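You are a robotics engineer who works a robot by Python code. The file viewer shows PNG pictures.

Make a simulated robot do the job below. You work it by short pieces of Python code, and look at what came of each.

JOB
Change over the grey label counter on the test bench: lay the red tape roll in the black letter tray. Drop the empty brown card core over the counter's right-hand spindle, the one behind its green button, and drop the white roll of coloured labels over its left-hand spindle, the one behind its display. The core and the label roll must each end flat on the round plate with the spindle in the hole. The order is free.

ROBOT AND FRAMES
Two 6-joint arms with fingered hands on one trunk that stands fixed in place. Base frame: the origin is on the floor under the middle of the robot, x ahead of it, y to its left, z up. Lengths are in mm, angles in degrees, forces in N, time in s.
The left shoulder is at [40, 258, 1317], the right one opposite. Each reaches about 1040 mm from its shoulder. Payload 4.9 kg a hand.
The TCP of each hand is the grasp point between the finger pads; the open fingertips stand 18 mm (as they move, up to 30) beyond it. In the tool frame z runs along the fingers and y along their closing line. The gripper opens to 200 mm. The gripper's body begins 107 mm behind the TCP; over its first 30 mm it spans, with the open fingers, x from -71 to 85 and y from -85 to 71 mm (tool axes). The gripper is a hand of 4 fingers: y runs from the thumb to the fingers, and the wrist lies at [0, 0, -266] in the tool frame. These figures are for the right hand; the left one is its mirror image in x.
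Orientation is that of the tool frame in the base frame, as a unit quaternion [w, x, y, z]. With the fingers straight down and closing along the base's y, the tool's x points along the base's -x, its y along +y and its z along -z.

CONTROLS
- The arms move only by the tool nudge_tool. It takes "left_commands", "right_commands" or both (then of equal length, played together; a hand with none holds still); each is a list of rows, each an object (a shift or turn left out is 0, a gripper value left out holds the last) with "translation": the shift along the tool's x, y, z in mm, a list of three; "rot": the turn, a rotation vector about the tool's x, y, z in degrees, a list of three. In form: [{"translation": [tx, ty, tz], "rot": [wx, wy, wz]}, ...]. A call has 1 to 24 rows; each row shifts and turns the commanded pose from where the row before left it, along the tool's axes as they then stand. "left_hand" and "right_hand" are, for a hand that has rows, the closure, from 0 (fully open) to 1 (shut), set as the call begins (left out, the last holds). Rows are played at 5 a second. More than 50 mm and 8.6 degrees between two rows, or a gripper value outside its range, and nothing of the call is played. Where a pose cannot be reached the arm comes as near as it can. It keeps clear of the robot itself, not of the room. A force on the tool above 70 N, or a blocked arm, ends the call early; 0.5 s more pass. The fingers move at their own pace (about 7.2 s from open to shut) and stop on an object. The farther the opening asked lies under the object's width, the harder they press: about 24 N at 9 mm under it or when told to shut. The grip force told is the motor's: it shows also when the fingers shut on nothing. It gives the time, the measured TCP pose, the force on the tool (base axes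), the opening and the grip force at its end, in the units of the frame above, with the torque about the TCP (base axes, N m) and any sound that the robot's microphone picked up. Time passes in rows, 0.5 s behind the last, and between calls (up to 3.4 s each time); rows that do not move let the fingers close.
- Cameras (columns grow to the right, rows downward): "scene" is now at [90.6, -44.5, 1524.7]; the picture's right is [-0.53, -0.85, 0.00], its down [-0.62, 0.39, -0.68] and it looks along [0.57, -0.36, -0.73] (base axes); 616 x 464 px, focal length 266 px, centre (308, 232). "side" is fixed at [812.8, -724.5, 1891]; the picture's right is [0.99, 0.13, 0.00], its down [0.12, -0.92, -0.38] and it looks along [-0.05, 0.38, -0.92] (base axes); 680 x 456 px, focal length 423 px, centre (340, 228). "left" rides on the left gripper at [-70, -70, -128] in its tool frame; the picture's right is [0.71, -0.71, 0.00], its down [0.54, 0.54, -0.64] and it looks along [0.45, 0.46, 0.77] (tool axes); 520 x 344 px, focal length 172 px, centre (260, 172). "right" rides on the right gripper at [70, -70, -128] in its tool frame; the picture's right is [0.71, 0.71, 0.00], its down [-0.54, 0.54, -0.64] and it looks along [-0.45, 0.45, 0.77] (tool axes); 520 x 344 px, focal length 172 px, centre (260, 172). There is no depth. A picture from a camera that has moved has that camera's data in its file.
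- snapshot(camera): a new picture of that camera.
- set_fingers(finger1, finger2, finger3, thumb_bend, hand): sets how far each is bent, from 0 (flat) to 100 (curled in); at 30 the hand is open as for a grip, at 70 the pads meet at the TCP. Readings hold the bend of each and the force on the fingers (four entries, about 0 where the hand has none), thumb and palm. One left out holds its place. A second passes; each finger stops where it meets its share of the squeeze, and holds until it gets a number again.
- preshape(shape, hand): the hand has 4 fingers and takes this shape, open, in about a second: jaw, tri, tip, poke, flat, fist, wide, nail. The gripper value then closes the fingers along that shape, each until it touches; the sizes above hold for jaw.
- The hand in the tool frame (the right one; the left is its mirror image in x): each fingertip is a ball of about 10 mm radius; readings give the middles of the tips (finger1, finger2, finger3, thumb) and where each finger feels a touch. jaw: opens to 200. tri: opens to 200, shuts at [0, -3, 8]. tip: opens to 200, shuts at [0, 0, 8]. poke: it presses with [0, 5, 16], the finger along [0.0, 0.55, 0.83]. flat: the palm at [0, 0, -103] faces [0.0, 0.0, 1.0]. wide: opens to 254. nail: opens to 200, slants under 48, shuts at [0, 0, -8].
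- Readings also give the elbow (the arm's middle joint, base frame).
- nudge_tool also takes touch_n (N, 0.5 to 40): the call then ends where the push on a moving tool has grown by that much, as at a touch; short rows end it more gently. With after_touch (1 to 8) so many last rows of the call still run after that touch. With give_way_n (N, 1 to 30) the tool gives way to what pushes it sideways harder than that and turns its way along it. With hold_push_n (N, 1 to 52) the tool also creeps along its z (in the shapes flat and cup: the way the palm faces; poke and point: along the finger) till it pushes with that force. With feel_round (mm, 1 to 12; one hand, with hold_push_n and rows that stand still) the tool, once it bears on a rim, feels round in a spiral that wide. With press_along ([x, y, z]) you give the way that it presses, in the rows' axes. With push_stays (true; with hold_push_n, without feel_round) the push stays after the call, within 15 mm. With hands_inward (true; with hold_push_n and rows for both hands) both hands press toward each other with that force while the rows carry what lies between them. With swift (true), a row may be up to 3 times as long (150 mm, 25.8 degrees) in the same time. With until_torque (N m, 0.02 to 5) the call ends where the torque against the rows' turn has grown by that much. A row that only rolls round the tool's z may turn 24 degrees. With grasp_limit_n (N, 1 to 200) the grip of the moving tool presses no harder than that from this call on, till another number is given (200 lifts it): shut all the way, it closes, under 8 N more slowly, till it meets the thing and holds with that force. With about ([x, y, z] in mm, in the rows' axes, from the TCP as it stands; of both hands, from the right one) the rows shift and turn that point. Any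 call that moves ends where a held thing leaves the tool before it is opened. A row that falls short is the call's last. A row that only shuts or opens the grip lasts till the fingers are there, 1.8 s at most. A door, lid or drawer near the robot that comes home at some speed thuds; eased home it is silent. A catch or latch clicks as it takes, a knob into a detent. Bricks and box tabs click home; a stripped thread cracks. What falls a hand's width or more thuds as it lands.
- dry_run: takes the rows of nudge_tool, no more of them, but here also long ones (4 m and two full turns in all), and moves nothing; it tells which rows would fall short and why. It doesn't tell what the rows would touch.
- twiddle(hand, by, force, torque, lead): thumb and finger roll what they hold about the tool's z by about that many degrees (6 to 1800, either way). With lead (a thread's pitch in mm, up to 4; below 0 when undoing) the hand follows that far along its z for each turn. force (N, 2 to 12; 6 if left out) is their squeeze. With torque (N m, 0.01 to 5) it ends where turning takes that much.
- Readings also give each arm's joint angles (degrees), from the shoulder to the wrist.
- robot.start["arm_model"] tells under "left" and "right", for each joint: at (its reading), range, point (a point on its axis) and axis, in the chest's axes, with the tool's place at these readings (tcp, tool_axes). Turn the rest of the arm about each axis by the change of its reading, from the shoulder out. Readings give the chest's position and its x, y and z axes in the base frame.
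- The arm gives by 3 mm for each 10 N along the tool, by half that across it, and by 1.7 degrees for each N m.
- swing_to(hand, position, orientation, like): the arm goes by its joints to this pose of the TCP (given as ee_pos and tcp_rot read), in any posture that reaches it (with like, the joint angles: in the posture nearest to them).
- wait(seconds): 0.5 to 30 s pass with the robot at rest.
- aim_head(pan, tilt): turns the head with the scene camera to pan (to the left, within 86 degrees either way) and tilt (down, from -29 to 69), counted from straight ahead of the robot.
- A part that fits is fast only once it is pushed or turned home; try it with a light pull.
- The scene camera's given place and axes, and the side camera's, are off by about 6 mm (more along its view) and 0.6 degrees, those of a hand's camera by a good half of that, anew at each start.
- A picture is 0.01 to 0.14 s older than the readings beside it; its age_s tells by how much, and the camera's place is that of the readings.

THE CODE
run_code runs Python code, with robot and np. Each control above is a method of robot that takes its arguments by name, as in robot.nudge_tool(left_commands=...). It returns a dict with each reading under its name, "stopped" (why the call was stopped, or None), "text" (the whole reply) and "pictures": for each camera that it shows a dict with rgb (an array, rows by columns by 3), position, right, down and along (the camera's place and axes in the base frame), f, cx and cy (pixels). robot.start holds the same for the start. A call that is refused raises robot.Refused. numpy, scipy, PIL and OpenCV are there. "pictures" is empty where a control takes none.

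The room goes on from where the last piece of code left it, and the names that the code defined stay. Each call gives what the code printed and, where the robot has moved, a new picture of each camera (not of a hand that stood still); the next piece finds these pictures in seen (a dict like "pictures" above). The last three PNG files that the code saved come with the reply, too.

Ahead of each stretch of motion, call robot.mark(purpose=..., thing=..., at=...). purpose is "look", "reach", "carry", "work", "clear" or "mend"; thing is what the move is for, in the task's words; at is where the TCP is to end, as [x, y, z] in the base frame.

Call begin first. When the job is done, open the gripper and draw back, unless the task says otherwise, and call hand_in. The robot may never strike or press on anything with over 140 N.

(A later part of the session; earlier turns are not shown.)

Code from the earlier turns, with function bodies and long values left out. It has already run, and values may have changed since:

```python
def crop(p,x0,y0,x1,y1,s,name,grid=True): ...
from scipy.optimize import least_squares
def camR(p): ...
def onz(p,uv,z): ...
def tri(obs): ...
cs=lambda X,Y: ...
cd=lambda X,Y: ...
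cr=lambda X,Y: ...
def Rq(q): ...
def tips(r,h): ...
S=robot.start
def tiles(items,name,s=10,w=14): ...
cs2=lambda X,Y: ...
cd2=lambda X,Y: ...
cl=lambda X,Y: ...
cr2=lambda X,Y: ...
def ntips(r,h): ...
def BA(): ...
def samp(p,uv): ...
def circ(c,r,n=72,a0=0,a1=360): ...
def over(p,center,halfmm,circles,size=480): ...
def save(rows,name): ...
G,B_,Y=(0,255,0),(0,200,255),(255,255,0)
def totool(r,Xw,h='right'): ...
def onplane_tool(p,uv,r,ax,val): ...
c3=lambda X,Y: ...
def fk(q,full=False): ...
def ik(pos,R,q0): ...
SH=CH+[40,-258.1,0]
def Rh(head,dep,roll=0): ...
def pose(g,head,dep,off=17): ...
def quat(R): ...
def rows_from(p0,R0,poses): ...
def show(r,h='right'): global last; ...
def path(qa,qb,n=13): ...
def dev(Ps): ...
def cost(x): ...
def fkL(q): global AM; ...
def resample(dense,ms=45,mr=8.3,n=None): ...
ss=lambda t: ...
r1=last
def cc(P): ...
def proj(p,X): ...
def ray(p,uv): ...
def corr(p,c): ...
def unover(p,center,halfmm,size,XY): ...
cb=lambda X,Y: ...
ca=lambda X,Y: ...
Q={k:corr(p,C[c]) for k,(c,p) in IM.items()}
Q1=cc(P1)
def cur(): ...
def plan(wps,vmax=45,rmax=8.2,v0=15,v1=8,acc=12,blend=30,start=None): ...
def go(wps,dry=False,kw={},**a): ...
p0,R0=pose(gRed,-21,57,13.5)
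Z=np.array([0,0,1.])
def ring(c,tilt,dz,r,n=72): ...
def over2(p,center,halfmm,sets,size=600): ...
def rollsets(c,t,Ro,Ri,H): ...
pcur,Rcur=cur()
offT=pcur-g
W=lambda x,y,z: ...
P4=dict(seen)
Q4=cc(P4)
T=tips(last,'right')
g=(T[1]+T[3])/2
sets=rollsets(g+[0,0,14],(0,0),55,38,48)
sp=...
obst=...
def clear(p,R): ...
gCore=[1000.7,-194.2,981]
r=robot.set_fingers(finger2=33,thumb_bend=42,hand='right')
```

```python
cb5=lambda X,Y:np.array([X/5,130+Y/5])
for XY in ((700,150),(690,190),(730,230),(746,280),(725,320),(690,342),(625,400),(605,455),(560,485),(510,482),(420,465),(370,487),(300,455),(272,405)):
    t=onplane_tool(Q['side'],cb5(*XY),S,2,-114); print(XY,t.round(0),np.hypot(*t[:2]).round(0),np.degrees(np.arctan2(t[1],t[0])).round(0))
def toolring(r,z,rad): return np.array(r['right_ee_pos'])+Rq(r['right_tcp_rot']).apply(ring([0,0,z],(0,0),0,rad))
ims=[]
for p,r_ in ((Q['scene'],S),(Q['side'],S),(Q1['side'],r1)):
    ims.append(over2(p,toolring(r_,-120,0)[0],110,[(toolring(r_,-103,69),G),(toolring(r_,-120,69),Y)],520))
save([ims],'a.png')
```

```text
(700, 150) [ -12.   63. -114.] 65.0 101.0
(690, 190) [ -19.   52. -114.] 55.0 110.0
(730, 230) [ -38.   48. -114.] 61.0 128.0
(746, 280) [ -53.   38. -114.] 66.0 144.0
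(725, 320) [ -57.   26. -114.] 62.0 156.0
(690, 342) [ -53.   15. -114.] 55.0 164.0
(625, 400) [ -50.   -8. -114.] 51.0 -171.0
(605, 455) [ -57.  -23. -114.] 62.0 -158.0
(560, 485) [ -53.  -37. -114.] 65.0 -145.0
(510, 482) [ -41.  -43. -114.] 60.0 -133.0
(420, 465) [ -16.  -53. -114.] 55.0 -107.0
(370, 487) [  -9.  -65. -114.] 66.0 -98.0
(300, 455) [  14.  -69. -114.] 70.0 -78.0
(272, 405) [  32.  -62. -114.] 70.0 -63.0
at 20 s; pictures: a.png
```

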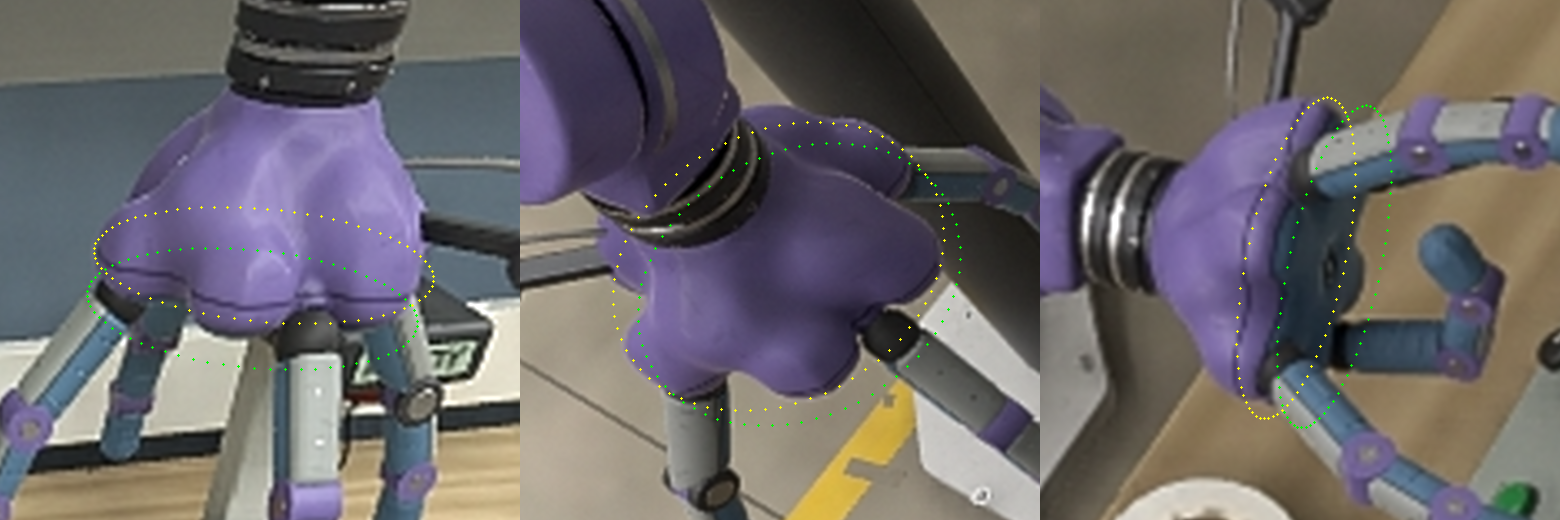

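```python
def clear(p,R):
    t=R.inv().apply(obst-p); rad=np.hypot(t[:,0],t[:,1])
    return np.hypot(np.maximum(rad-69,0),np.maximum(np.maximum(t[:,2]+103,-300-t[:,2]),0)).min()
def pose2(g,head,dep,y,z):
    R=Rh(head,dep); return np.array(g,float)-R.apply([0,y,z]),R
gCore=[1000.7,-194.2,982]
for h,d,y in ((-5,39,0),(-5,39,12),(-7,38,12),(-3,39,12),(-5,38,12),(-5,39,20)):
    p,R=pose2(gCore,h,d,y,11.5); q,e=ik(p,R,[64,-6,0,30,-2,-50,119]); print(h,d,y,round(clear(p,R),1),q.round(0),round(e,1),np.linalg.norm(fk(q,True)[2][5]-SH).round(1))
p,R=cur()
wC=[(p+Z*95,R),pose2([830,-560,1075],-19,52,12,11.5),pose2([975,-230,1075],-6,40,12,11.5),pose2([997,-194.2,1030],-5,39,12,11.5)]
go(wC,dry=True); print([round(clear(*a)) for a in plan(wC)])
```

```text
-5 39 0 9.3 [ 66.  -6.   0.  24.  -4. -46. 119.] 0.0 768.2
-5 39 12 17.2 [ 67.  -7.   0.  20.  -6. -45. 121.] 0.0 770.6
-7 38 12 18.3 [ 67.  -8.   0.  20. -10. -44. 125.] 0.0 770.7
-3 39 12 14.8 [ 66.  -7.   0.  23.  -2. -45. 116.] 0.0 768.8
-5 38 12 15.7 [ 66.  -7.   0.  23.  -6. -45. 121.] 0.0 768.5
-5 39 20 23.0 [ 69.  -8.   0.  17.  -8. -43. 122.] 0.0 772.3
19 rows; every row is in reach
[ 753. -670.  926.] [ 0.51 -0.19 -0.84]
[ 753. -670.  958.] [ 0.51 -0.19 -0.84]
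[ 757. -664.  996.] [ 0.51 -0.19 -0.84]
[ 772. -638. 1022.] [ 0.53 -0.2  -0.83]
[ 792. -605. 1044.] [ 0.55 -0.2  -0.81]
[ 811. -573. 1066.] [ 0.57 -0.2  -0.8 ]
[ 830. -538. 1082.] [ 0.59 -0.2  -0.79]
[ 848. -499. 1084.] [ 0.61 -0.19 -0.77]
[ 865. -458. 1084.] [ 0.64 -0.17 -0.75]
[ 882. -418. 1083.] [ 0.66 -0.16 -0.74]
[ 899. -378. 1083.] [ 0.68 -0.14 -0.72]
[ 916. -338. 1083.] [ 0.7  -0.13 -0.7 ]
[ 933. -298. 1083.] [ 0.72 -0.11 -0.68]
[ 949. -262. 1083.] [ 0.74 -0.1  -0.66]
[ 961. -232. 1081.] [ 0.75 -0.09 -0.65]
[ 972. -211. 1071.] [ 0.76 -0.08 -0.64]
[ 980. -197. 1057.] [ 0.77 -0.07 -0.64]
[ 985. -188. 1045.] [ 0.77 -0.07 -0.63]
[ 989. -181. 1037.] [ 0.77 -0.07 -0.63]
[286, 288, 289, 268, 242, 220, 199, 171, 146, 125, 110, 100, 92, 89, 88, 79, 67, 58, 53]
at 20 s; pictures: scene, side
```

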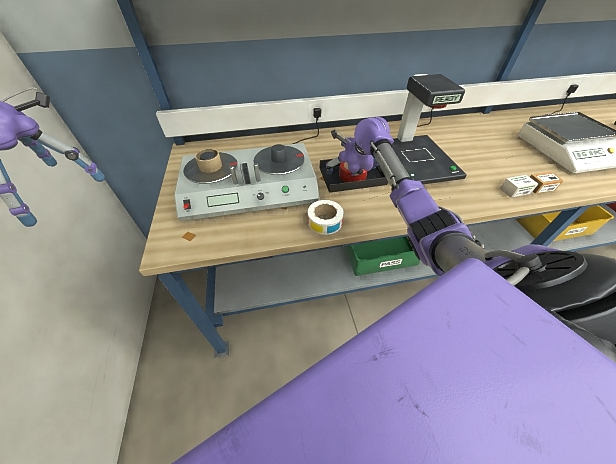

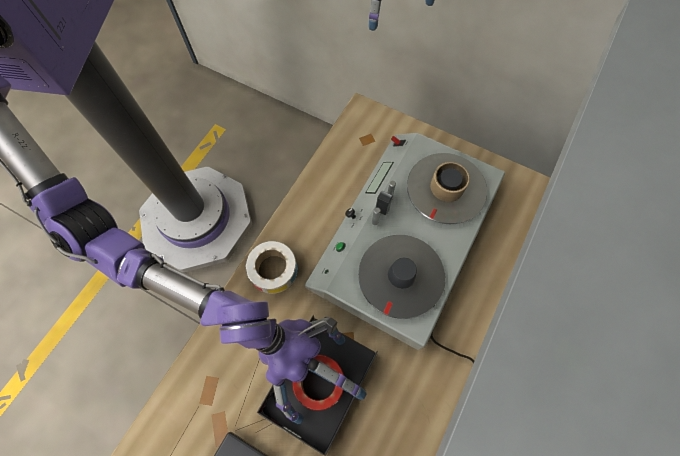

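```python
robot.mark(purpose='reach',thing='empty brown card core',at=pose2(gCore,-4,38.5,12,11.5)[0].tolist())
wC=[(p+Z*85,R),pose2([830,-560,1060],-19,52,12,11.5),pose2([975,-230,1062],-6,40,12,11.5),pose2([998,-194.2,1025],-4,38.5,12,11.5)]
r=go(wC)
```

```text
19 rows; every row is in reach
t 24.6 stopped None
  right_ee_pos [990.5, -180.3, 1031.6]
  right_tcp_rot [0.015, 0.898, -0.032, 0.438]
  right_ft_force [-0.1, -0.6, 0.3]
  right_wrist_torque [-0.04, 0.01, -0.01]
  right_finger_gap 120.7
  right_finger_force 0.1
  right_shape fingers
  right_bend [30.0, 33.0, 100.0, 43.0]
  right_finger forces [0.0, 0.1, 0.0, 0.1, 0.0, 0.0]
  right_fingertips [[110.3, -1.8, 8.4], [0.0, 102.3, 7.7], [26.1, 0.3, -57.0], [-0.2, -80.2, 8.3]]
  right_joint angles [63.3, -7.4, 0.0, 33.5, -0.4, -53.9, 118.6]
  right_elbow [383.4, -210.9, 1177.2]
  right joints allow a turn about the tool's z of [50.0, -290.0]
err [ 0.6  1.3 -0.6] [ 0.  -0.5 -0.1]
at 25 s; pictures: scene, right, side
```

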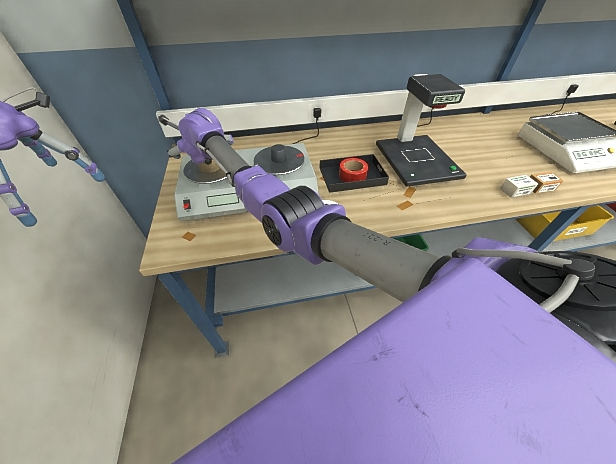

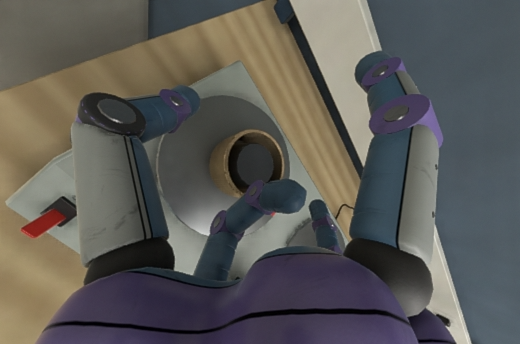

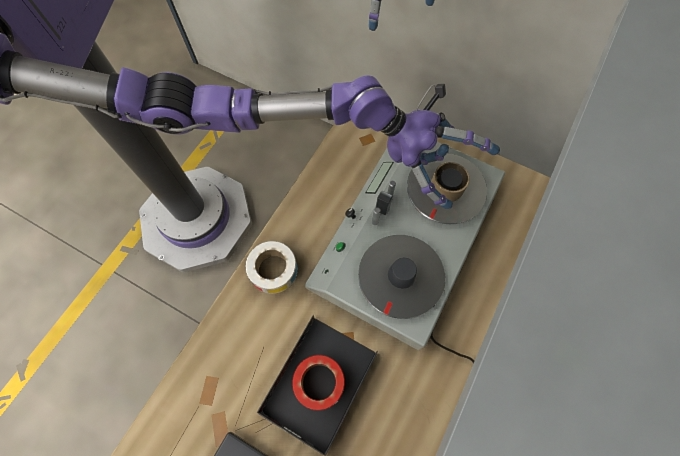

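```python
P5=dict(seen); r5=last; Q5=cc(P5)
sets=rollsets([1000.7,-194.2,995],(0,0),42,38,48)+[(ring([1000.7,-194.2,993],(0,0),0,26),Y),(ring([1000.7,-194.2,946],(0,0),0,98),Y)]
save([[over2(Q5['right'],[1000,-194,975],110,sets,800),over2(Q5['side'],[920,-210,1000],170,sets+[(obst,Y)],800)]],'a.png')
```

```text
at 25 s; pictures: a.png
```

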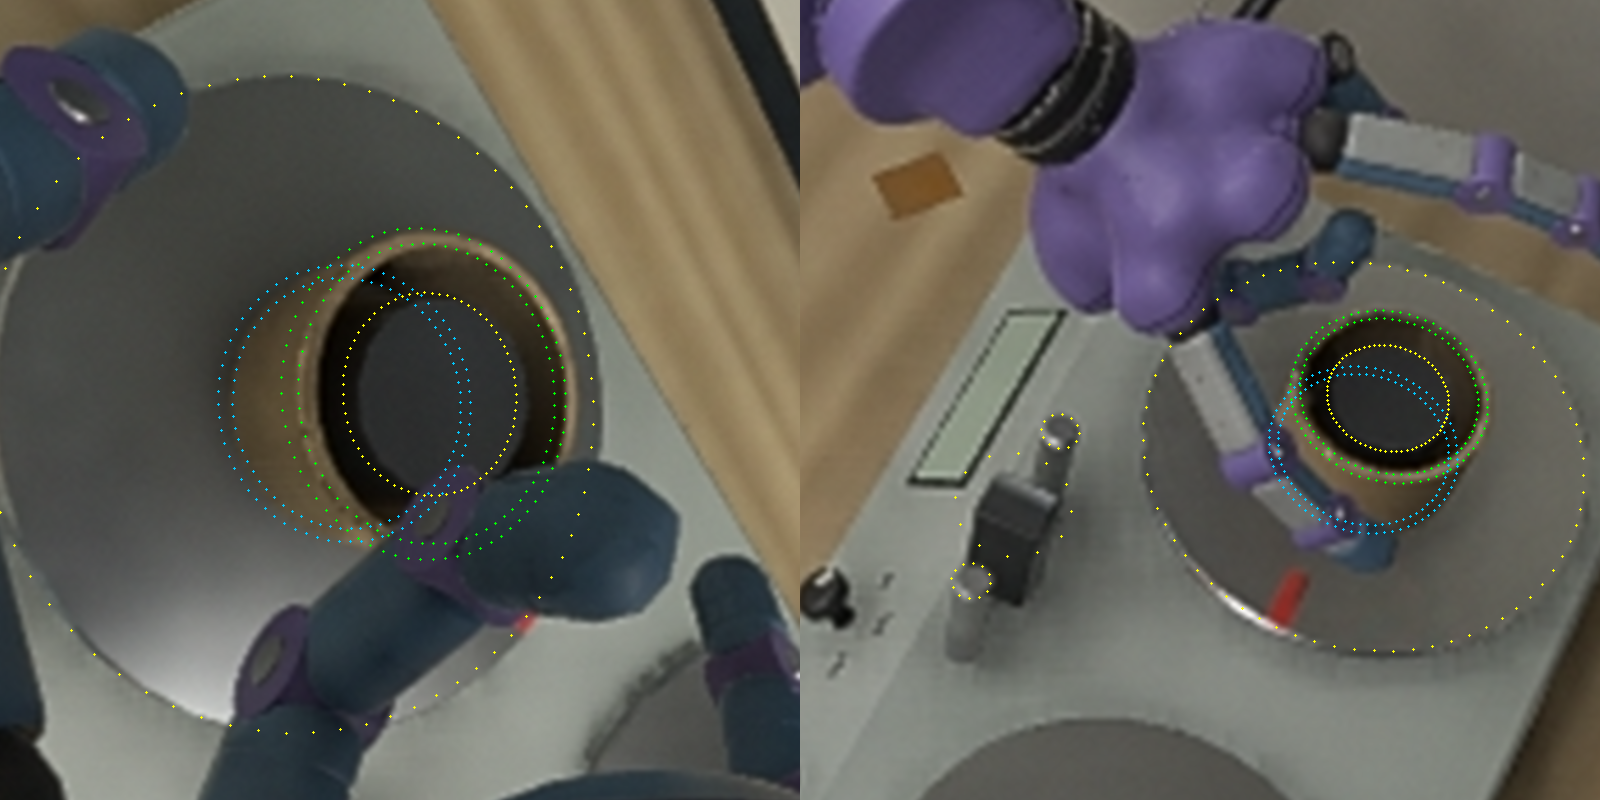

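```python
U=lambda L_:np.array([unover(Q5['right'],[1000,-194,975],110,800,xy) for xy in L_])
obs=[(Q5['right'],U([(297,400),(320,300),(360,255),(440,231),(520,268),(560,325),(577,400),(572,455),(320,500)]),'to'),
(Q5['right'],U([(318,400),(345,295),(440,247),(515,280),(565,400),(375,527)]),'ti'),
(Q5['right'],U([(222,400),(245,325),(290,282),(250,490),(300,530),(345,545)]),'bo'),
(Q5['right'],U([(358,400),(385,322),(440,297),(500,328),(526,400),(515,450),(400,490)]),'sp'),
(Q5['right'],U([(280,75),(400,102),(500,178),(570,285),(602,410),(160,700),(90,652),(30,560),(8,290),(400,718)]),'pl'),
(Q['side'],np.array([cd(*a) for a in [(865,167),(938,235),(870,288),(796,222)]]),'to')]
def dist2ring(p,uv,pts):
    q=proj(p,pts); d=np.linalg.norm(uv[:,None]-q[None],axis=2); i=d.argmin(1)
    t=q[(i+1)%len(q)]-q[i-1]; t/=np.linalg.norm(t,axis=1,keepdims=True); v=uv-q[i]; return t[:,0]*v[:,1]-t[:,1]*v[:,0]
def f(x):
    cx,cy,zt,zb,Ro,Ri,sx,sy,sz,sr,pr=x
    M={'to':([cx,cy,zt],Ro),'ti':([cx,cy,zt],Ri),'bo':([cx,cy,zb],Ro),'sp':([sx,sy,sz],sr),'pl':([sx,sy,zb],pr)}
    return np.concatenate([dist2ring(p,uv,ring(M[k][0],(0,0),0,M[k][1],360)) for p,uv,k in obs]+[[(Ri-38.1)*.7,(zb-947)*.3]])
s=least_squares(f,[1001,-195,995,946,42,38,1001,-195,993,25,98],loss='soft_l1'); print(s.x.round(1),np.abs(s.fun).max())
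```

```text
[ 999.9 -195.5  999.8  946.8   41.6   37.3 1000.5 -196.3  995.5   25.7   98.2] 1.300745883491073
at 25 s; pictures: none, as the robot has not moved
```

```python
gCore=[1000,-195.5,983.5]; pC,RC=pose2(gCore,-4,38.5,12,11)
r=go([(pC,RC)],vmax=14,v0=8,v1=5)
if r and not r['stopped'] and np.linalg.norm(cur()[0]-pC)<3.5 and np.linalg.norm(r['right_ft_force'])<3:
    r=robot.set_fingers(finger2=58,thumb_bend=59,hand='right'); show(r)
```

```text
4 rows; every row is in reach
t 25.7 stopped None
  right_ee_pos [991.7, -182.9, 988.9]
  right_tcp_rot [0.016, 0.902, -0.033, 0.431]
  right_ft_force [-0.5, -0.5, -0.3]
  right_wrist_torque [0.01, 0.0, -0.05]
  right_finger_gap 120.7
  right_finger_force 0.1
  right_shape fingers
  right_bend [30.0, 33.0, 100.0, 43.0]
  right_finger forces [0.1, 0.0, 0.1, 0.0, 0.0, 0.0]
  right_fingertips [[110.3, -1.8, 8.4], [0.0, 102.3, 7.7], [26.1, 0.3, -57.0], [-0.2, -80.2, 8.3]]
  right_joint angles [65.4, -6.9, 0.0, 23.9, -3.7, -46.1, 118.6]
  right_elbow [389.0, -211.4, 1189.6]
  right joints allow a turn about the tool's z of [50.0, -290.0]
err [-0.5  0.  -1.4] [ 0.   0.4 -0.2]
t 27.0 stopped None
  left_mean force [-0.17, -0.18, -0.03]
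  right_ee_pos [991.7, -183.1, 989.2]
  right_tcp_rot [0.016, 0.902, -0.033, 0.431]
  right_ft_force [0.1, -0.1, 0.8]
  right_mean force [-0.27, -0.09, -0.16]
  right_wrist_torque [0.02, 0.01, 0.01]
  right_finger_gap 101.5
  right_finger_force 3.0
  right_shape fingers
  right_bend [30.0, 50.0, 100.0, 59.0]
  right_finger forces [0.0, 3.0, 0.0, 0.1, 2.9, 0.0]
  right_fingertips [[110.3, -1.8, 8.4], [0.0, 59.3, 10.5], [26.1, 0.3, -57.0], [-0.2, -39.1, 9.0]]
  right_touch [None, [-0.1, 52.3, 12.1], None, [0.1, -31.4, 8.6]]
  right_joint angles [65.4, -6.9, 0.0, 24.0, -3.6, -46.1, 118.5]
  right_elbow [389.0, -211.4, 1189.6]
at 27 s; pictures: scene, right, side
```

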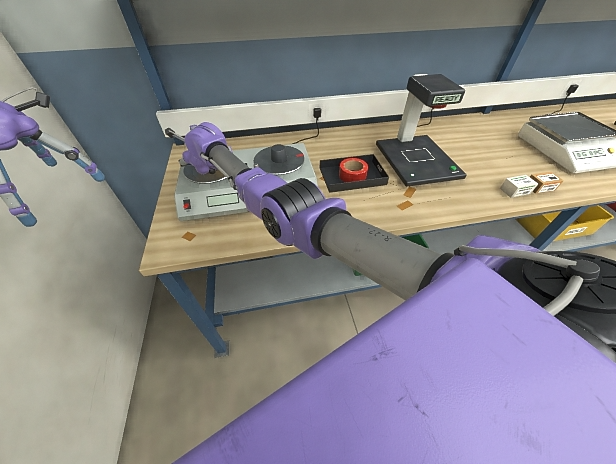

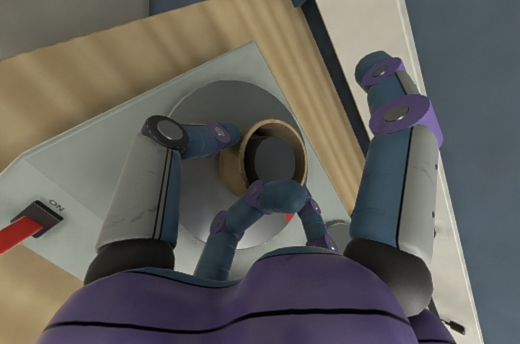

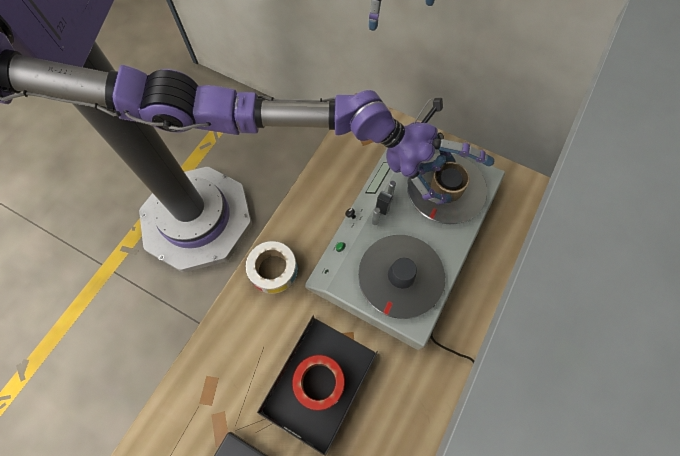

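```python
spR=np.array([907.3,-437.8])
robot.mark(purpose='carry',thing='empty brown card core',at=pose2([*spR,983.5],-12,38.5,11,10)[0].tolist())
p,R=cur()
wK=[(p+Z*82,R),pose2([*spR,1062],-12,38.8,11,10),pose2([*spR,1046],-12,38.8,11,10)]
print([(a[0].round(0).tolist()) for a in plan(wK,vmax=38,v0=3,acc=5,blend=20)])
r=go(wK,vmax=38,v0=3,acc=5,blend=20)
```

```text
[[992.0, -183.0, 994.0], [992.0, -183.0, 1004.0], [992.0, -183.0, 1019.0], [992.0, -183.0, 1038.0], [991.0, -185.0, 1060.0], [985.0, -200.0, 1071.0], [974.0, -231.0, 1071.0], [963.0, -260.0, 1070.0], [953.0, -288.0, 1070.0], [943.0, -314.0, 1070.0], [935.0, -337.0, 1069.0], [927.0, -358.0, 1069.0], [920.0, -377.0, 1069.0], [913.0, -394.0, 1069.0], [908.0, -409.0, 1068.0], [905.0, -418.0, 1065.0], [902.0, -425.0, 1061.0], [902.0, -425.0, 1052.0]]
18 rows; every row is in reach
t 31.1 stopped None
  right_ee_pos [902.8, -426.3, 1052.8]
  right_tcp_rot [0.044, 0.896, -0.091, 0.432]
  right_ft_force [-0.3, -0.1, -0.7]
  right_wrist_torque [0.01, -0.03, -0.04]
  right_finger_gap 99.7
  right_finger_force 10.4
  right_shape fingers
  right_bend [30.0, 49.0, 100.0, 59.0]
  right_finger forces [0.1, 10.3, 0.0, 0.0, 10.4, 0.0]
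  right_fingertips [[110.3, -1.8, 8.4], [1.4, 60.5, 10.7], [26.1, 0.3, -57.0], [0.6, -35.1, 6.6]]
  right_touch [None, [0.9, 53.9, 10.5], None, [0.5, -27.8, 7.3]]
  right_joint angles [45.9, 13.1, 0.0, 67.5, 25.2, -73.8, 116.9]
  right_elbow [323.1, -344.0, 1085.3]
  right joints allow a turn about the tool's z of [50.0, -290.0]
err [ 0.8 -0.9  0.5] [-0.1 -0.3  0.4]
at 31 s; pictures: scene, right, side
```

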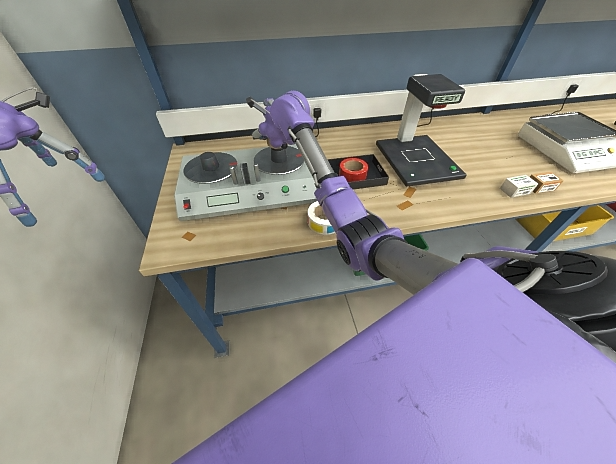

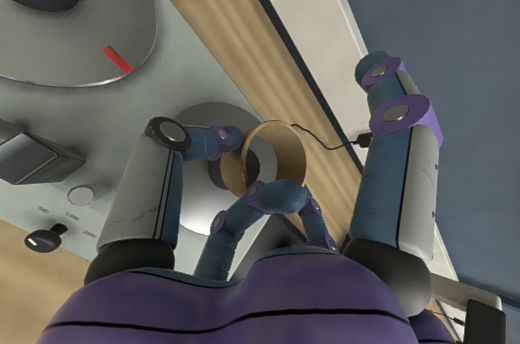

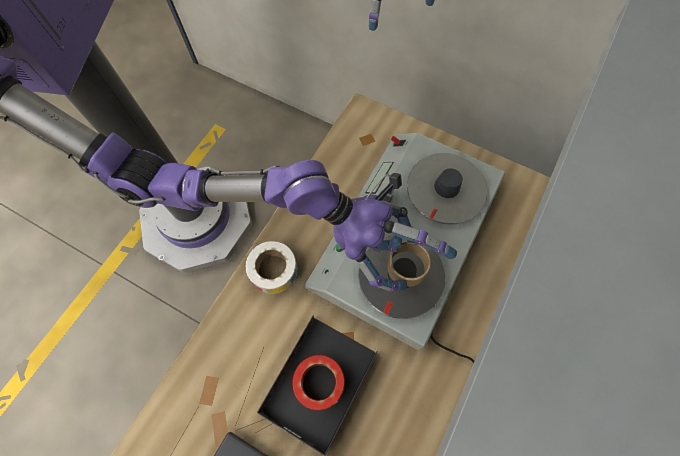

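```python
P6=dict(seen); r6=last; Q6=cc(P6)
T=tips(last,'right'); g=(T[1]+T[3])/2; print(g)
sets=rollsets(g+[0,0,16],(0,0),42,37.5,52)+[(ring([*spR,995],(0,0),0,25.7),Y),(ring([*spR,947],(0,0),0,98),Y)]
save([[over2(Q6['right'],g-[0,0,20],95,sets,750),over2(Q6['side'],g-[0,0,30],95,sets,750)]],'a.png')
save([[over2(Q6['scene'],g-[0,0,30],95,sets,500)]],'b.png')
```

```text
[ 907.485 -440.228 1048.198]
at 31 s; pictures: a.png, b.png
```

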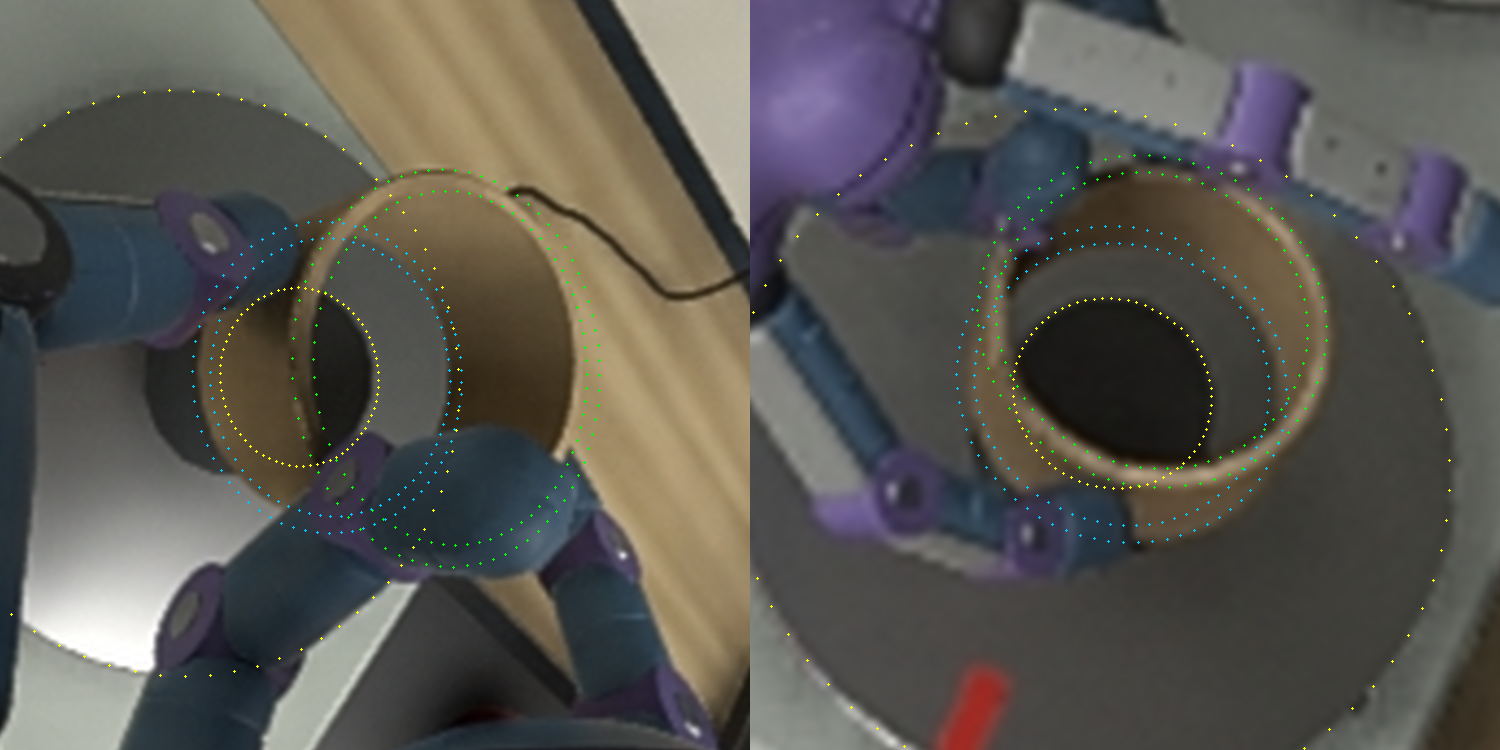

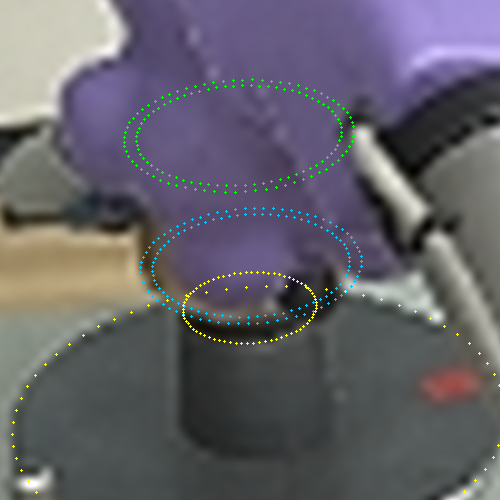

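```python
p,R=cur(); dxy=np.array([-0.6,2.2,0])
ps=[(p+dxy*min(1,d/10)-Z*d,R) for d in (5,10,15,20,25,30,35,40,45,50,55,59,62,65,68,71)]
r=robot.nudge_tool(right_commands=rows_from(p,R,ps),touch_n=3); show(r)
T=tips(last,'right'); g=(T[1]+T[3])/2; print(g)
```

```text
t 34.8 stopped stopped in row 16 (right hand): the force on the tool changed by as much as was asked; the commanded pose now lies on the row's line, as far along as the tool got
  right_ee_pos [901.4, -422.9, 987.8]
  right_tcp_rot [0.043, 0.896, -0.091, 0.432]
  right_ft_force [-1.1, 0.5, 1.7]
  right_wrist_torque [0.06, -0.04, 0.0]
  right_finger_gap 99.9
  right_finger_force 10.5
  right_shape fingers
  right_bend [30.0, 49.0, 100.0, 59.0]
  right_finger forces [0.0, 10.5, 0.0, 0.0, 10.6, 0.1]
  right_fingertips [[110.3, -1.8, 8.4], [1.4, 60.5, 10.7], [26.1, 0.3, -57.0], [0.6, -35.1, 6.6]]
  right_touch [None, [1.2, 53.9, 10.2], None, [0.3, -28.3, 6.6]]
  right_joint angles [42.5, 12.4, 0.0, 63.8, 21.7, -65.2, 114.6]
  right_elbow [309.7, -335.3, 1070.2]
  right joints allow a turn about the tool's z of [50.0, -280.0]
  stopped in row 16 (right hand) the force on the tool changed by as much as was asked; the commanded pose now lies on the row's line, as far along as the tool got
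[ 906.098 -436.816  983.174]
at 35 s; pictures: scene, right, side
```

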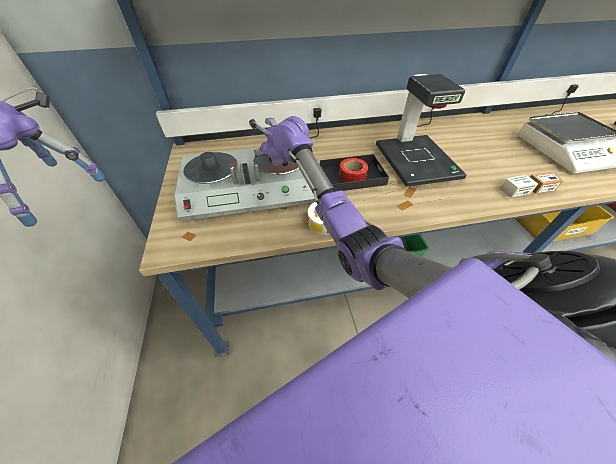

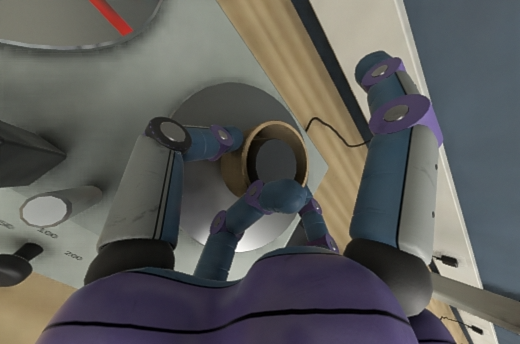

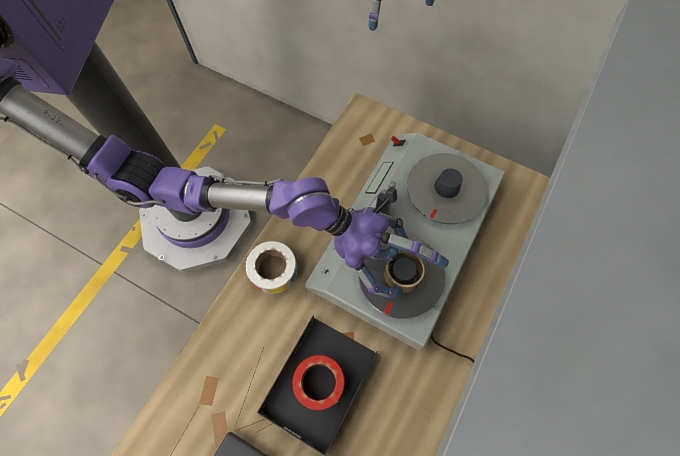

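```python
robot.mark(purpose='clear',thing='empty brown card core',at=(cur()[0]+[-30,0,55]).tolist())
r=robot.set_fingers(finger2=33,thumb_bend=42,hand='right'); show(r)
def poseL(c,head,dep,delta,y=12,z=9.5):
    h=np.radians(head); return pose2(np.array(c,float)-delta*np.array([np.cos(h),np.sin(h),0]),head,dep,y,z)
def f3gap(p,R,c,Ro,ztop):
    ch=np.array([[-55,0,-113],[-34.5,0,-48],[7,0,-41.5],[26,0,-57]]); pts=np.vstack([np.linspace(a,b,30) for a,b in zip(ch,ch[1:])])
    w=p+R.apply(pts); return np.hypot(np.maximum(np.linalg.norm(w[:,:2]-np.array(c)[:2],axis=1)-Ro,0),np.maximum(w[:,2]-ztop,0)).min()
for h,d,de in ((-4,40,12),(-4,42,11),(-3,43,10),(-2,44,10),(-3,42,8)):
    c=[1000.5,-196.3,985]; p,R=poseL(c,h,d,de); q,e=ik(p,R,[64,-6,0,30,-2,-50,119])
    print(h,d,de,'post',round(clear(p,R),1),'f3',round(f3gap(p,R,c,61,997),1),q.round(0),round(e,1),np.linalg.norm(fk(q,True)[2][5]-SH).round(1))
for h in (-10,-18,-25):
    q=[0,30,0,110,30,-60,130]
    for c in ([596,-442,896],[605,-437,950],[650,-440,1000],[720,-370,1070]):
        q,e=ik(*poseL(c,h,42.5,10),q); print(h,c,q.round(0),round(e,1),fk(q,True)[2][3].round(0))
sets=rollsets([596,-442.2,909],(0,0),61,38,50)
save([[over2(Q[k],[596,-442,890],80,sets,500) for k in ('right','side','scene')]],'a.png')
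```

```text
t 36.0 stopped None
  left_mean force [-0.11, -0.24, 0.38]
  right_ee_pos [901.5, -423.1, 987.6]
  right_tcp_rot [0.044, 0.896, -0.091, 0.432]
  right_ft_force [-0.7, -0.7, -0.5]
  right_mean force [-0.11, 0.26, 0.23]
  right_wrist_torque [0.02, 0.01, 0.04]
  right_finger_gap 120.3
  right_finger_force 0.1
  right_shape fingers
  right_bend [30.0, 34.0, 100.0, 43.0]
  right_finger forces [0.0, 0.0, 0.1, 0.0, 0.1, 0.0]
  right_fingertips [[110.3, -1.8, 8.4], [-0.6, 100.3, 9.3], [26.1, 0.3, -57.0], [-0.5, -79.1, 8.0]]
  right_joint angles [42.5, 12.4, 0.0, 63.8, 21.6, -65.2, 114.6]
  right_elbow [309.7, -335.3, 1070.2]
-4 40 12 post 13.2 f3 10.9 [ 62.  -7.   0.  31.  -1. -51. 118.] 0.0 761.0
-4 42 11 post 16.7 f3 11.3 [ 66.  -7.   0.  25.  -0. -51. 118.] 0.0 766.6
-3 43 10 post 17.4 f3 11.2 [ 68.  -6.   0.  22.   1. -51. 116.] 0.0 769.2
-2 44 10 post 18.0 f3 11.8 [ 69.  -6.   0.  20.   3. -51. 115.] 0.0 771.0
-3 42 8 post 16.2 f3 9.4 [ 67.  -6.   0.  23.   1. -50. 116.] 0.0 768.7
-10 [596, -442, 896] [-13.  42.   0. 120.  35. -69. 144.] 0.0 [   8. -508. 1040.]
-10 [605, -437, 950] [ -9.  47.   0. 124.  42. -77. 149.] 0.0 [  32. -529. 1058.]
-10 [650, -440, 1000] [  3.  41.   0. 120.  48. -88. 145.] 0.0 [  89. -501. 1036.]
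-10 [720, -370, 1070] [  23.   15.    0.  113.   41. -108.  137.] 0.0 [ 210. -353.  997.]
-18 [596, -442, 896] [-10.  32.   0. 120.  28. -78. 148.] 0.0 [  17. -457. 1000.]
-18 [605, -437, 950] [ -5.  35.   0. 124.  35. -88. 152.] 0.0 [  45. -470. 1008.]
-18 [650, -440, 1000] [  6.  31.   0. 120.  40. -97. 149.] 0.0 [ 108. -449. 1002.]
-18 [720, -370, 1070] [  24.    8.    0.  112.   30. -110.  141.] 0.0 [ 221. -309.  993.]
-25 [596, -442, 896] [ -7.  24.   0. 120.  22. -85. 151.] 0.0 [  30. -409.  974.]
-25 [605, -437, 950] [ -2.  25.   0. 123.  28. -95. 154.] 0.0 [  59. -417.  978.]
-25 [650, -440, 1000] [   9.   23.    0.  119.   32. -102.  152.] 0.0 [ 125. -402.  981.]
-25 [720, -370, 1070] [  26.    2.    0.  110.   20. -111.  144.] 0.0 [ 230. -274.  995.]
at 36 s; pictures: scene, right, side, a.png
```

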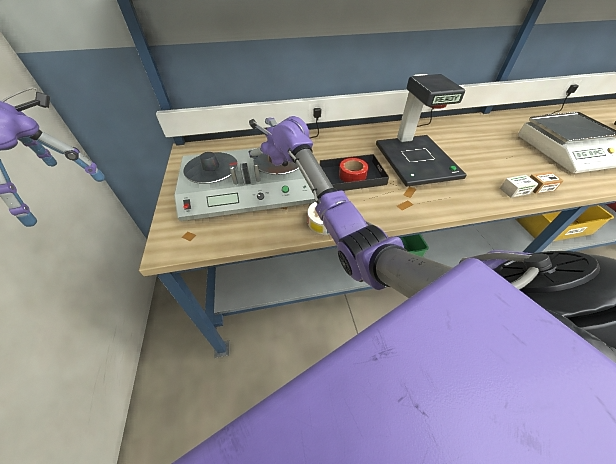

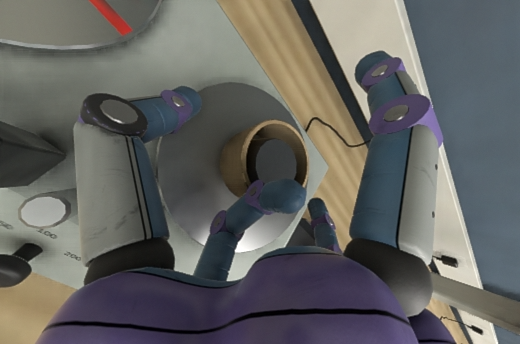

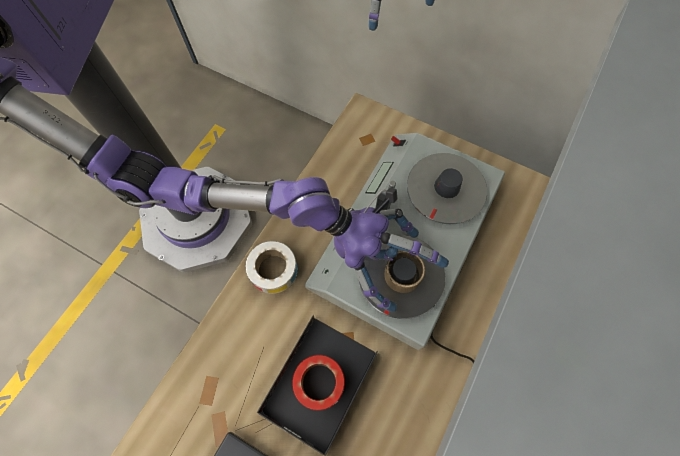

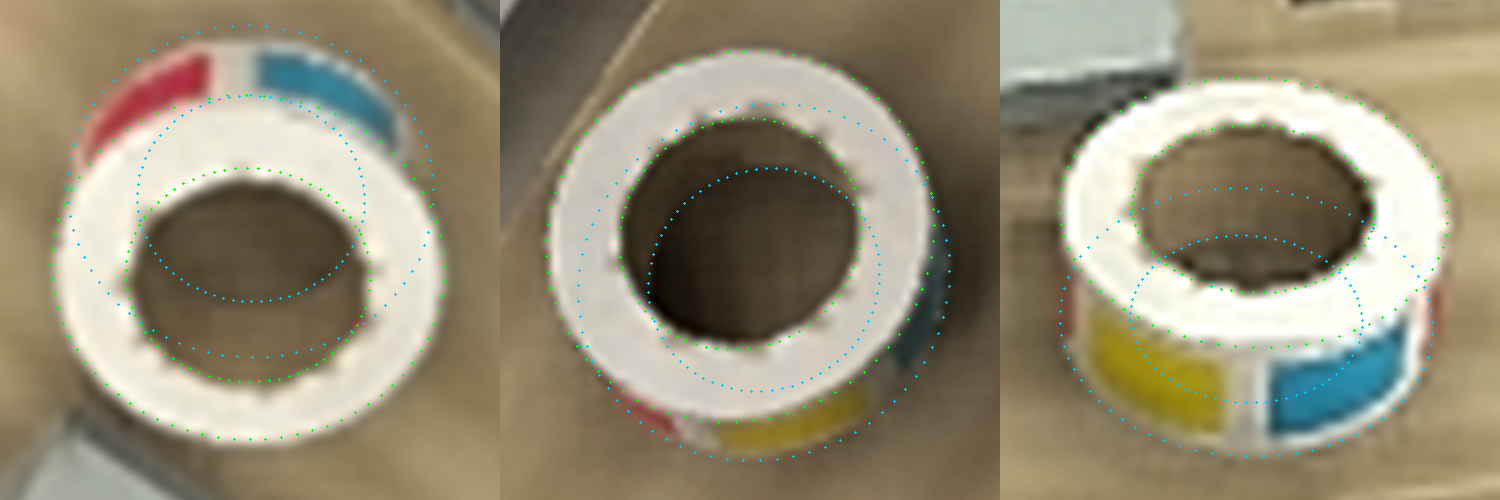

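```python
cL=np.array([596.5,-442.2])
robot.mark(purpose='reach',thing='white roll of coloured labels',at=poseL([*cL,896],-14,43,10)[0].tolist())
p,R=cur()
wL=[(p+[-15,0,62],R),poseL([700,-440,1020],-14,42,10),poseL([604,-442,968],-14,43,10),poseL([*cL,938],-14,43,10)]
r=go(wL,blend=25)
```

```text
13 rows; every row is in reach
t 39.0 stopped None
  right_ee_pos [582.9, -426.8, 947.1]
  right_tcp_rot [0.051, 0.91, -0.115, 0.396]
  right_ft_force [0.0, 0.7, 0.4]
  right_wrist_torque [0.0, 0.0, 0.0]
  right_finger_gap 120.4
  right_finger_force 0.0
  right_shape fingers
  right_bend [30.0, 33.0, 100.0, 42.0]
  right_finger forces [0.0, 0.0, 0.0, 0.1, 0.0, 0.0]
  right_fingertips [[110.3, -1.8, 8.4], [0.0, 101.5, 8.6], [26.1, 0.3, -57.0], [-0.5, -79.1, 8.0]]
  right_joint angles [-9.3, 42.8, 0.0, 124.2, 38.4, -80.8, 152.4]
  right_elbow [27.7, -510.3, 1040.7]
  right joints allow a turn about the tool's z of [20.0, -320.0]
err [-0.1 -0.3  2.6] [-0.1 -0.  -0.4]
at 39 s; pictures: scene, right, side
```

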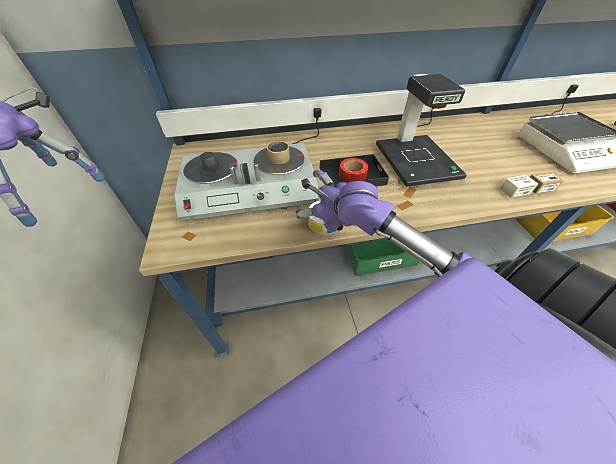

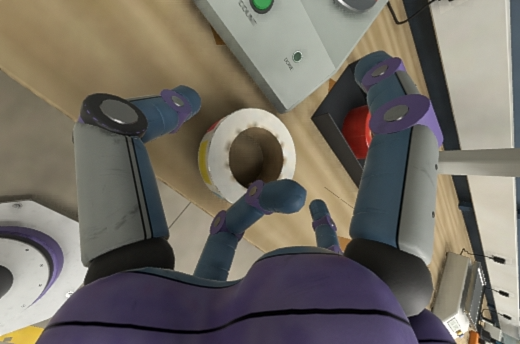

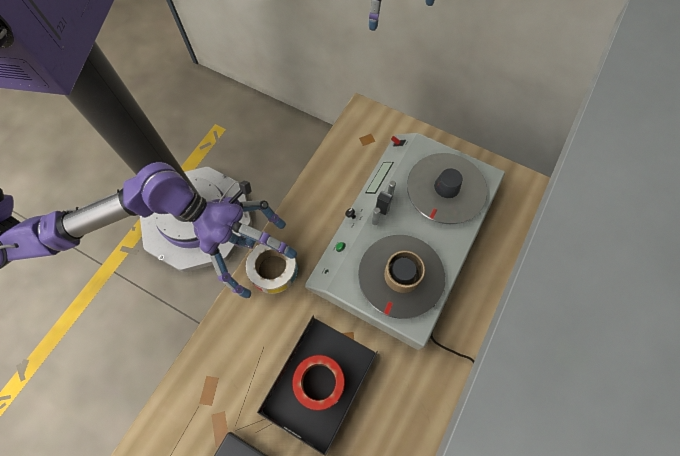

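```python
P7=dict(seen); r7=last; Q7=cc(P7)
sets=rollsets([*cL,909],(0,0),60,38,50)
save([[over2(Q7['right'],[596,-442,890],90,sets,800)]],'a.png')
sets=rollsets([*spR,998],(0,0),42,38,51); spL=np.array([1000.5,-196.3])
sp=[(ring([*spL,995],(0,0),0,25.7),G),(ring([*spL,947],(0,0),0,30),B_)]
save([[over2(Q7[k],[*spR,970],80,sets,450) for k in ('side','scene')],[over2(Q7[k],[*spL,970],80,sp,450) for k in ('side','scene')]],'b.png')
```

```text
at 39 s; pictures: a.png, b.png
```

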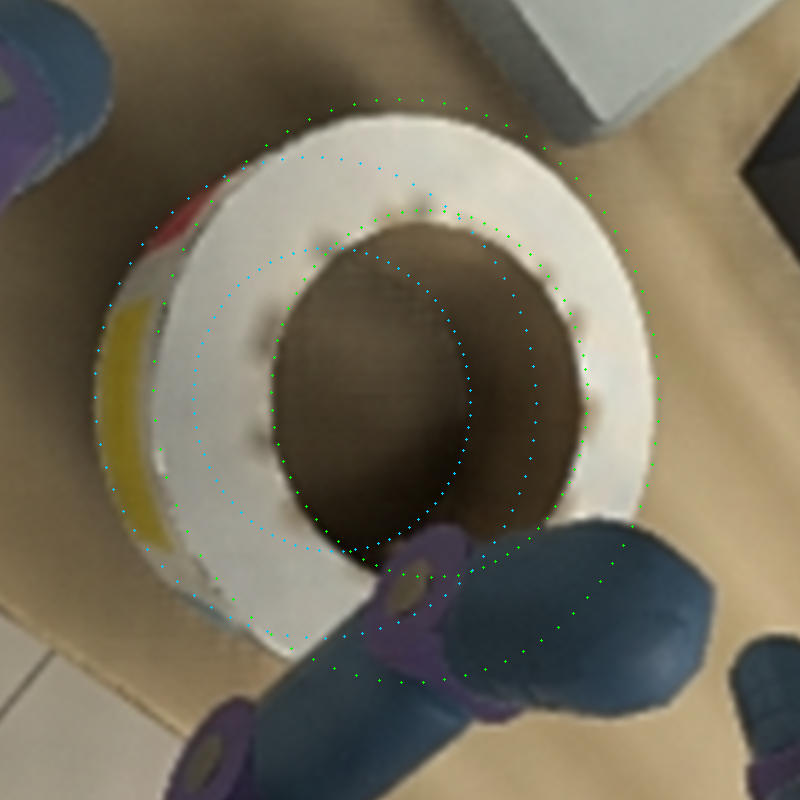

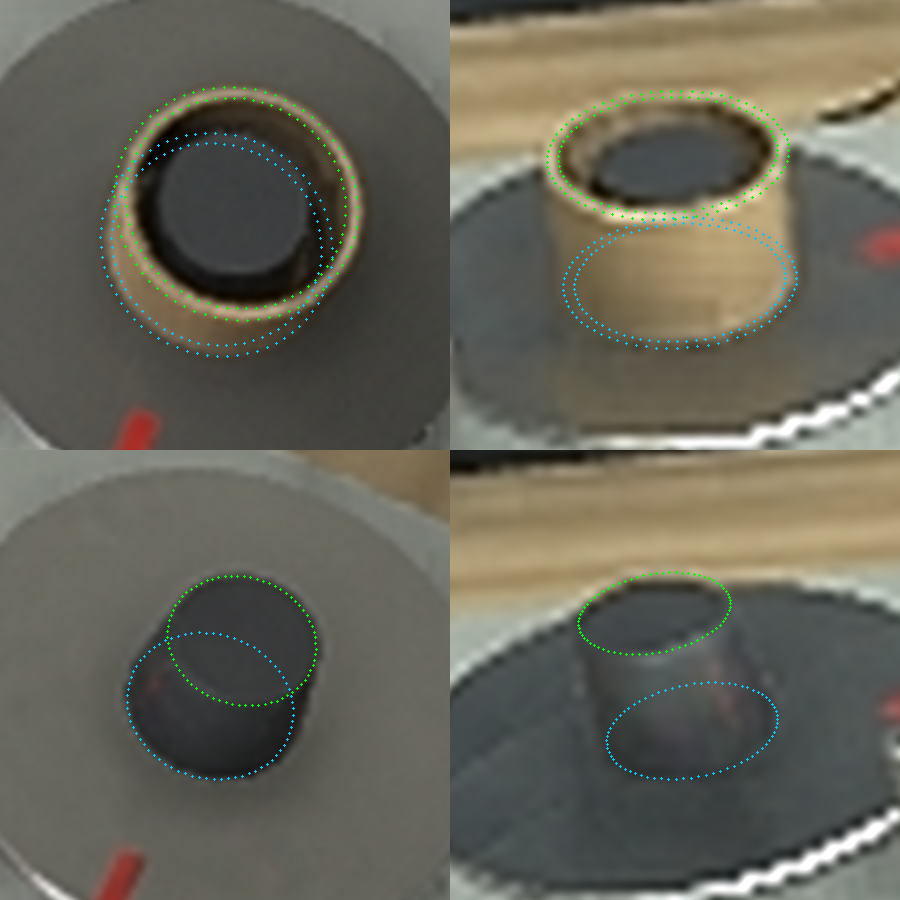

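```python
U=lambda L_:np.array([unover(Q7['right'],[596,-442,890],90,800,xy) for xy in L_])
obs=[(Q7['right'],U([(152,400),(175,280),(240,178),(330,124),(400,114),(480,128),(560,178),(625,270),(654,400),(640,505),(190,560),(280,655)]),'to'),
(Q7['right'],U([(274,400),(310,285),(425,223),(530,270),(582,400),(560,505),(305,520),(370,572)]),'ti'),
(Q7['right'],U([(96,400),(118,290),(120,515),(180,597)]),'bo'),
(Q7['right'],U([(470,400),(440,305),(445,490)]),'bi')]
def f(x):
    cx,cy,zt,zb,Ro,Ri=x
    M={'to':([cx,cy,zt],Ro),'ti':([cx,cy,zt],Ri),'bo':([cx,cy,zb],Ro),'bi':([cx,cy,zb],Ri)}
    return np.concatenate([dist2ring(p,uv,ring(M[k][0],(0,0),0,M[k][1],360)) for p,uv,k in obs]+[[(Ri-37.6)*.7,(zb-859)*.4]])
s=least_squares(f,[*cL,909,859,60,38],loss='soft_l1'); print(s.x.round(1),np.abs(s.fun).max()); LB=s.x
for de in (7,8,9,10,11):
    c=[*LB[:2],LB[2]-13]; print(de,f3gap(*poseL(c,-14,43,de),c,LB[4],LB[2]))
```

```text
[ 594.3 -443.1  907.4  859.1   60.2   37.8] 1.2522781614597978
7 9.087294924396593
8 9.713378701163547
9 10.311408941020899
10 10.943752782948474
11 11.537111809808472
at 39 s; pictures: none, as the robot has not moved
```

```python
pL,RL=poseL([594.5,-443,894.8],-14,43,10.3)
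r=go([(pL,RL)],vmax=14,v0=8,v1=3)
if r and not r['stopped'] and np.linalg.norm(cur()[0]-pL)<3 and np.linalg.norm(r['right_ft_force'])<5:
    r=robot.set_fingers(finger2=52,thumb_bend=52.3,hand='right'); show(r); print(tips(r,'right'))
```

```text
5 rows; every row is in reach
t 40.4 stopped None
  right_ee_pos [578.1, -426.2, 900.7]
  right_tcp_rot [0.048, 0.91, -0.11, 0.396]
  right_ft_force [0.0, 0.7, 0.4]
  right_wrist_torque [0.01, -0.02, 0.0]
  right_finger_gap 120.4
  right_finger_force 0.0
  right_shape fingers
  right_bend [30.0, 33.0, 100.0, 42.0]
  right_finger forces [0.0, 0.0, 0.0, 0.0, 0.1, 0.0]
  right_fingertips [[110.3, -1.8, 8.4], [0.0, 101.5, 8.6], [26.1, 0.3, -57.0], [-0.5, -79.1, 8.0]]
  right_joint angles [-11.8, 37.5, 0.0, 120.5, 32.3, -74.1, 146.5]
  right_elbow [11.2, -484.2, 1018.3]
  right joints allow a turn about the tool's z of [20.0, -310.0]
err [-2.6  1.  -0.6] [-0.  -0.   0.2]
t 41.7 stopped None
  left_mean force [-0.15, 0.11, 0.01]
  right_ee_pos [578.1, -426.3, 900.6]
  right_tcp_rot [0.047, 0.911, -0.109, 0.396]
  right_ft_force [-0.5, -0.5, 0.4]
  right_mean force [-0.09, -0.52, -0.16]
  right_wrist_torque [-0.08, 0.03, 0.01]
  right_finger_gap 109.1
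  right_finger_force 7.6
  right_shape fingers
  right_bend [30.0, 44.0, 100.0, 50.0]
  right_finger forces [0.0, 6.7, 1.0, 0.0, 7.0, 0.0]
  right_fingertips [[110.3, -1.8, 8.4], [-0.3, 74.2, 11.3], [26.1, 0.4, -58.4], [-0.8, -58.7, 7.4]]
  right_touch [None, [1.4, 67.3, 13.7], [-20.1, -0.2, -36.8], [0.1, -51.3, 7.7]]
  right_joint angles [-11.8, 37.5, 0.0, 120.5, 32.4, -74.2, 146.5]
  right_elbow [13.9, -484.9, 1018.8]
[[ 657.61  -443.779  975.517]
 [ 568.448 -500.304  892.62 ]
 [ 553.803 -420.863  959.524]
 [ 596.66  -370.395  895.007]]
at 42 s; pictures: scene, right, side
```

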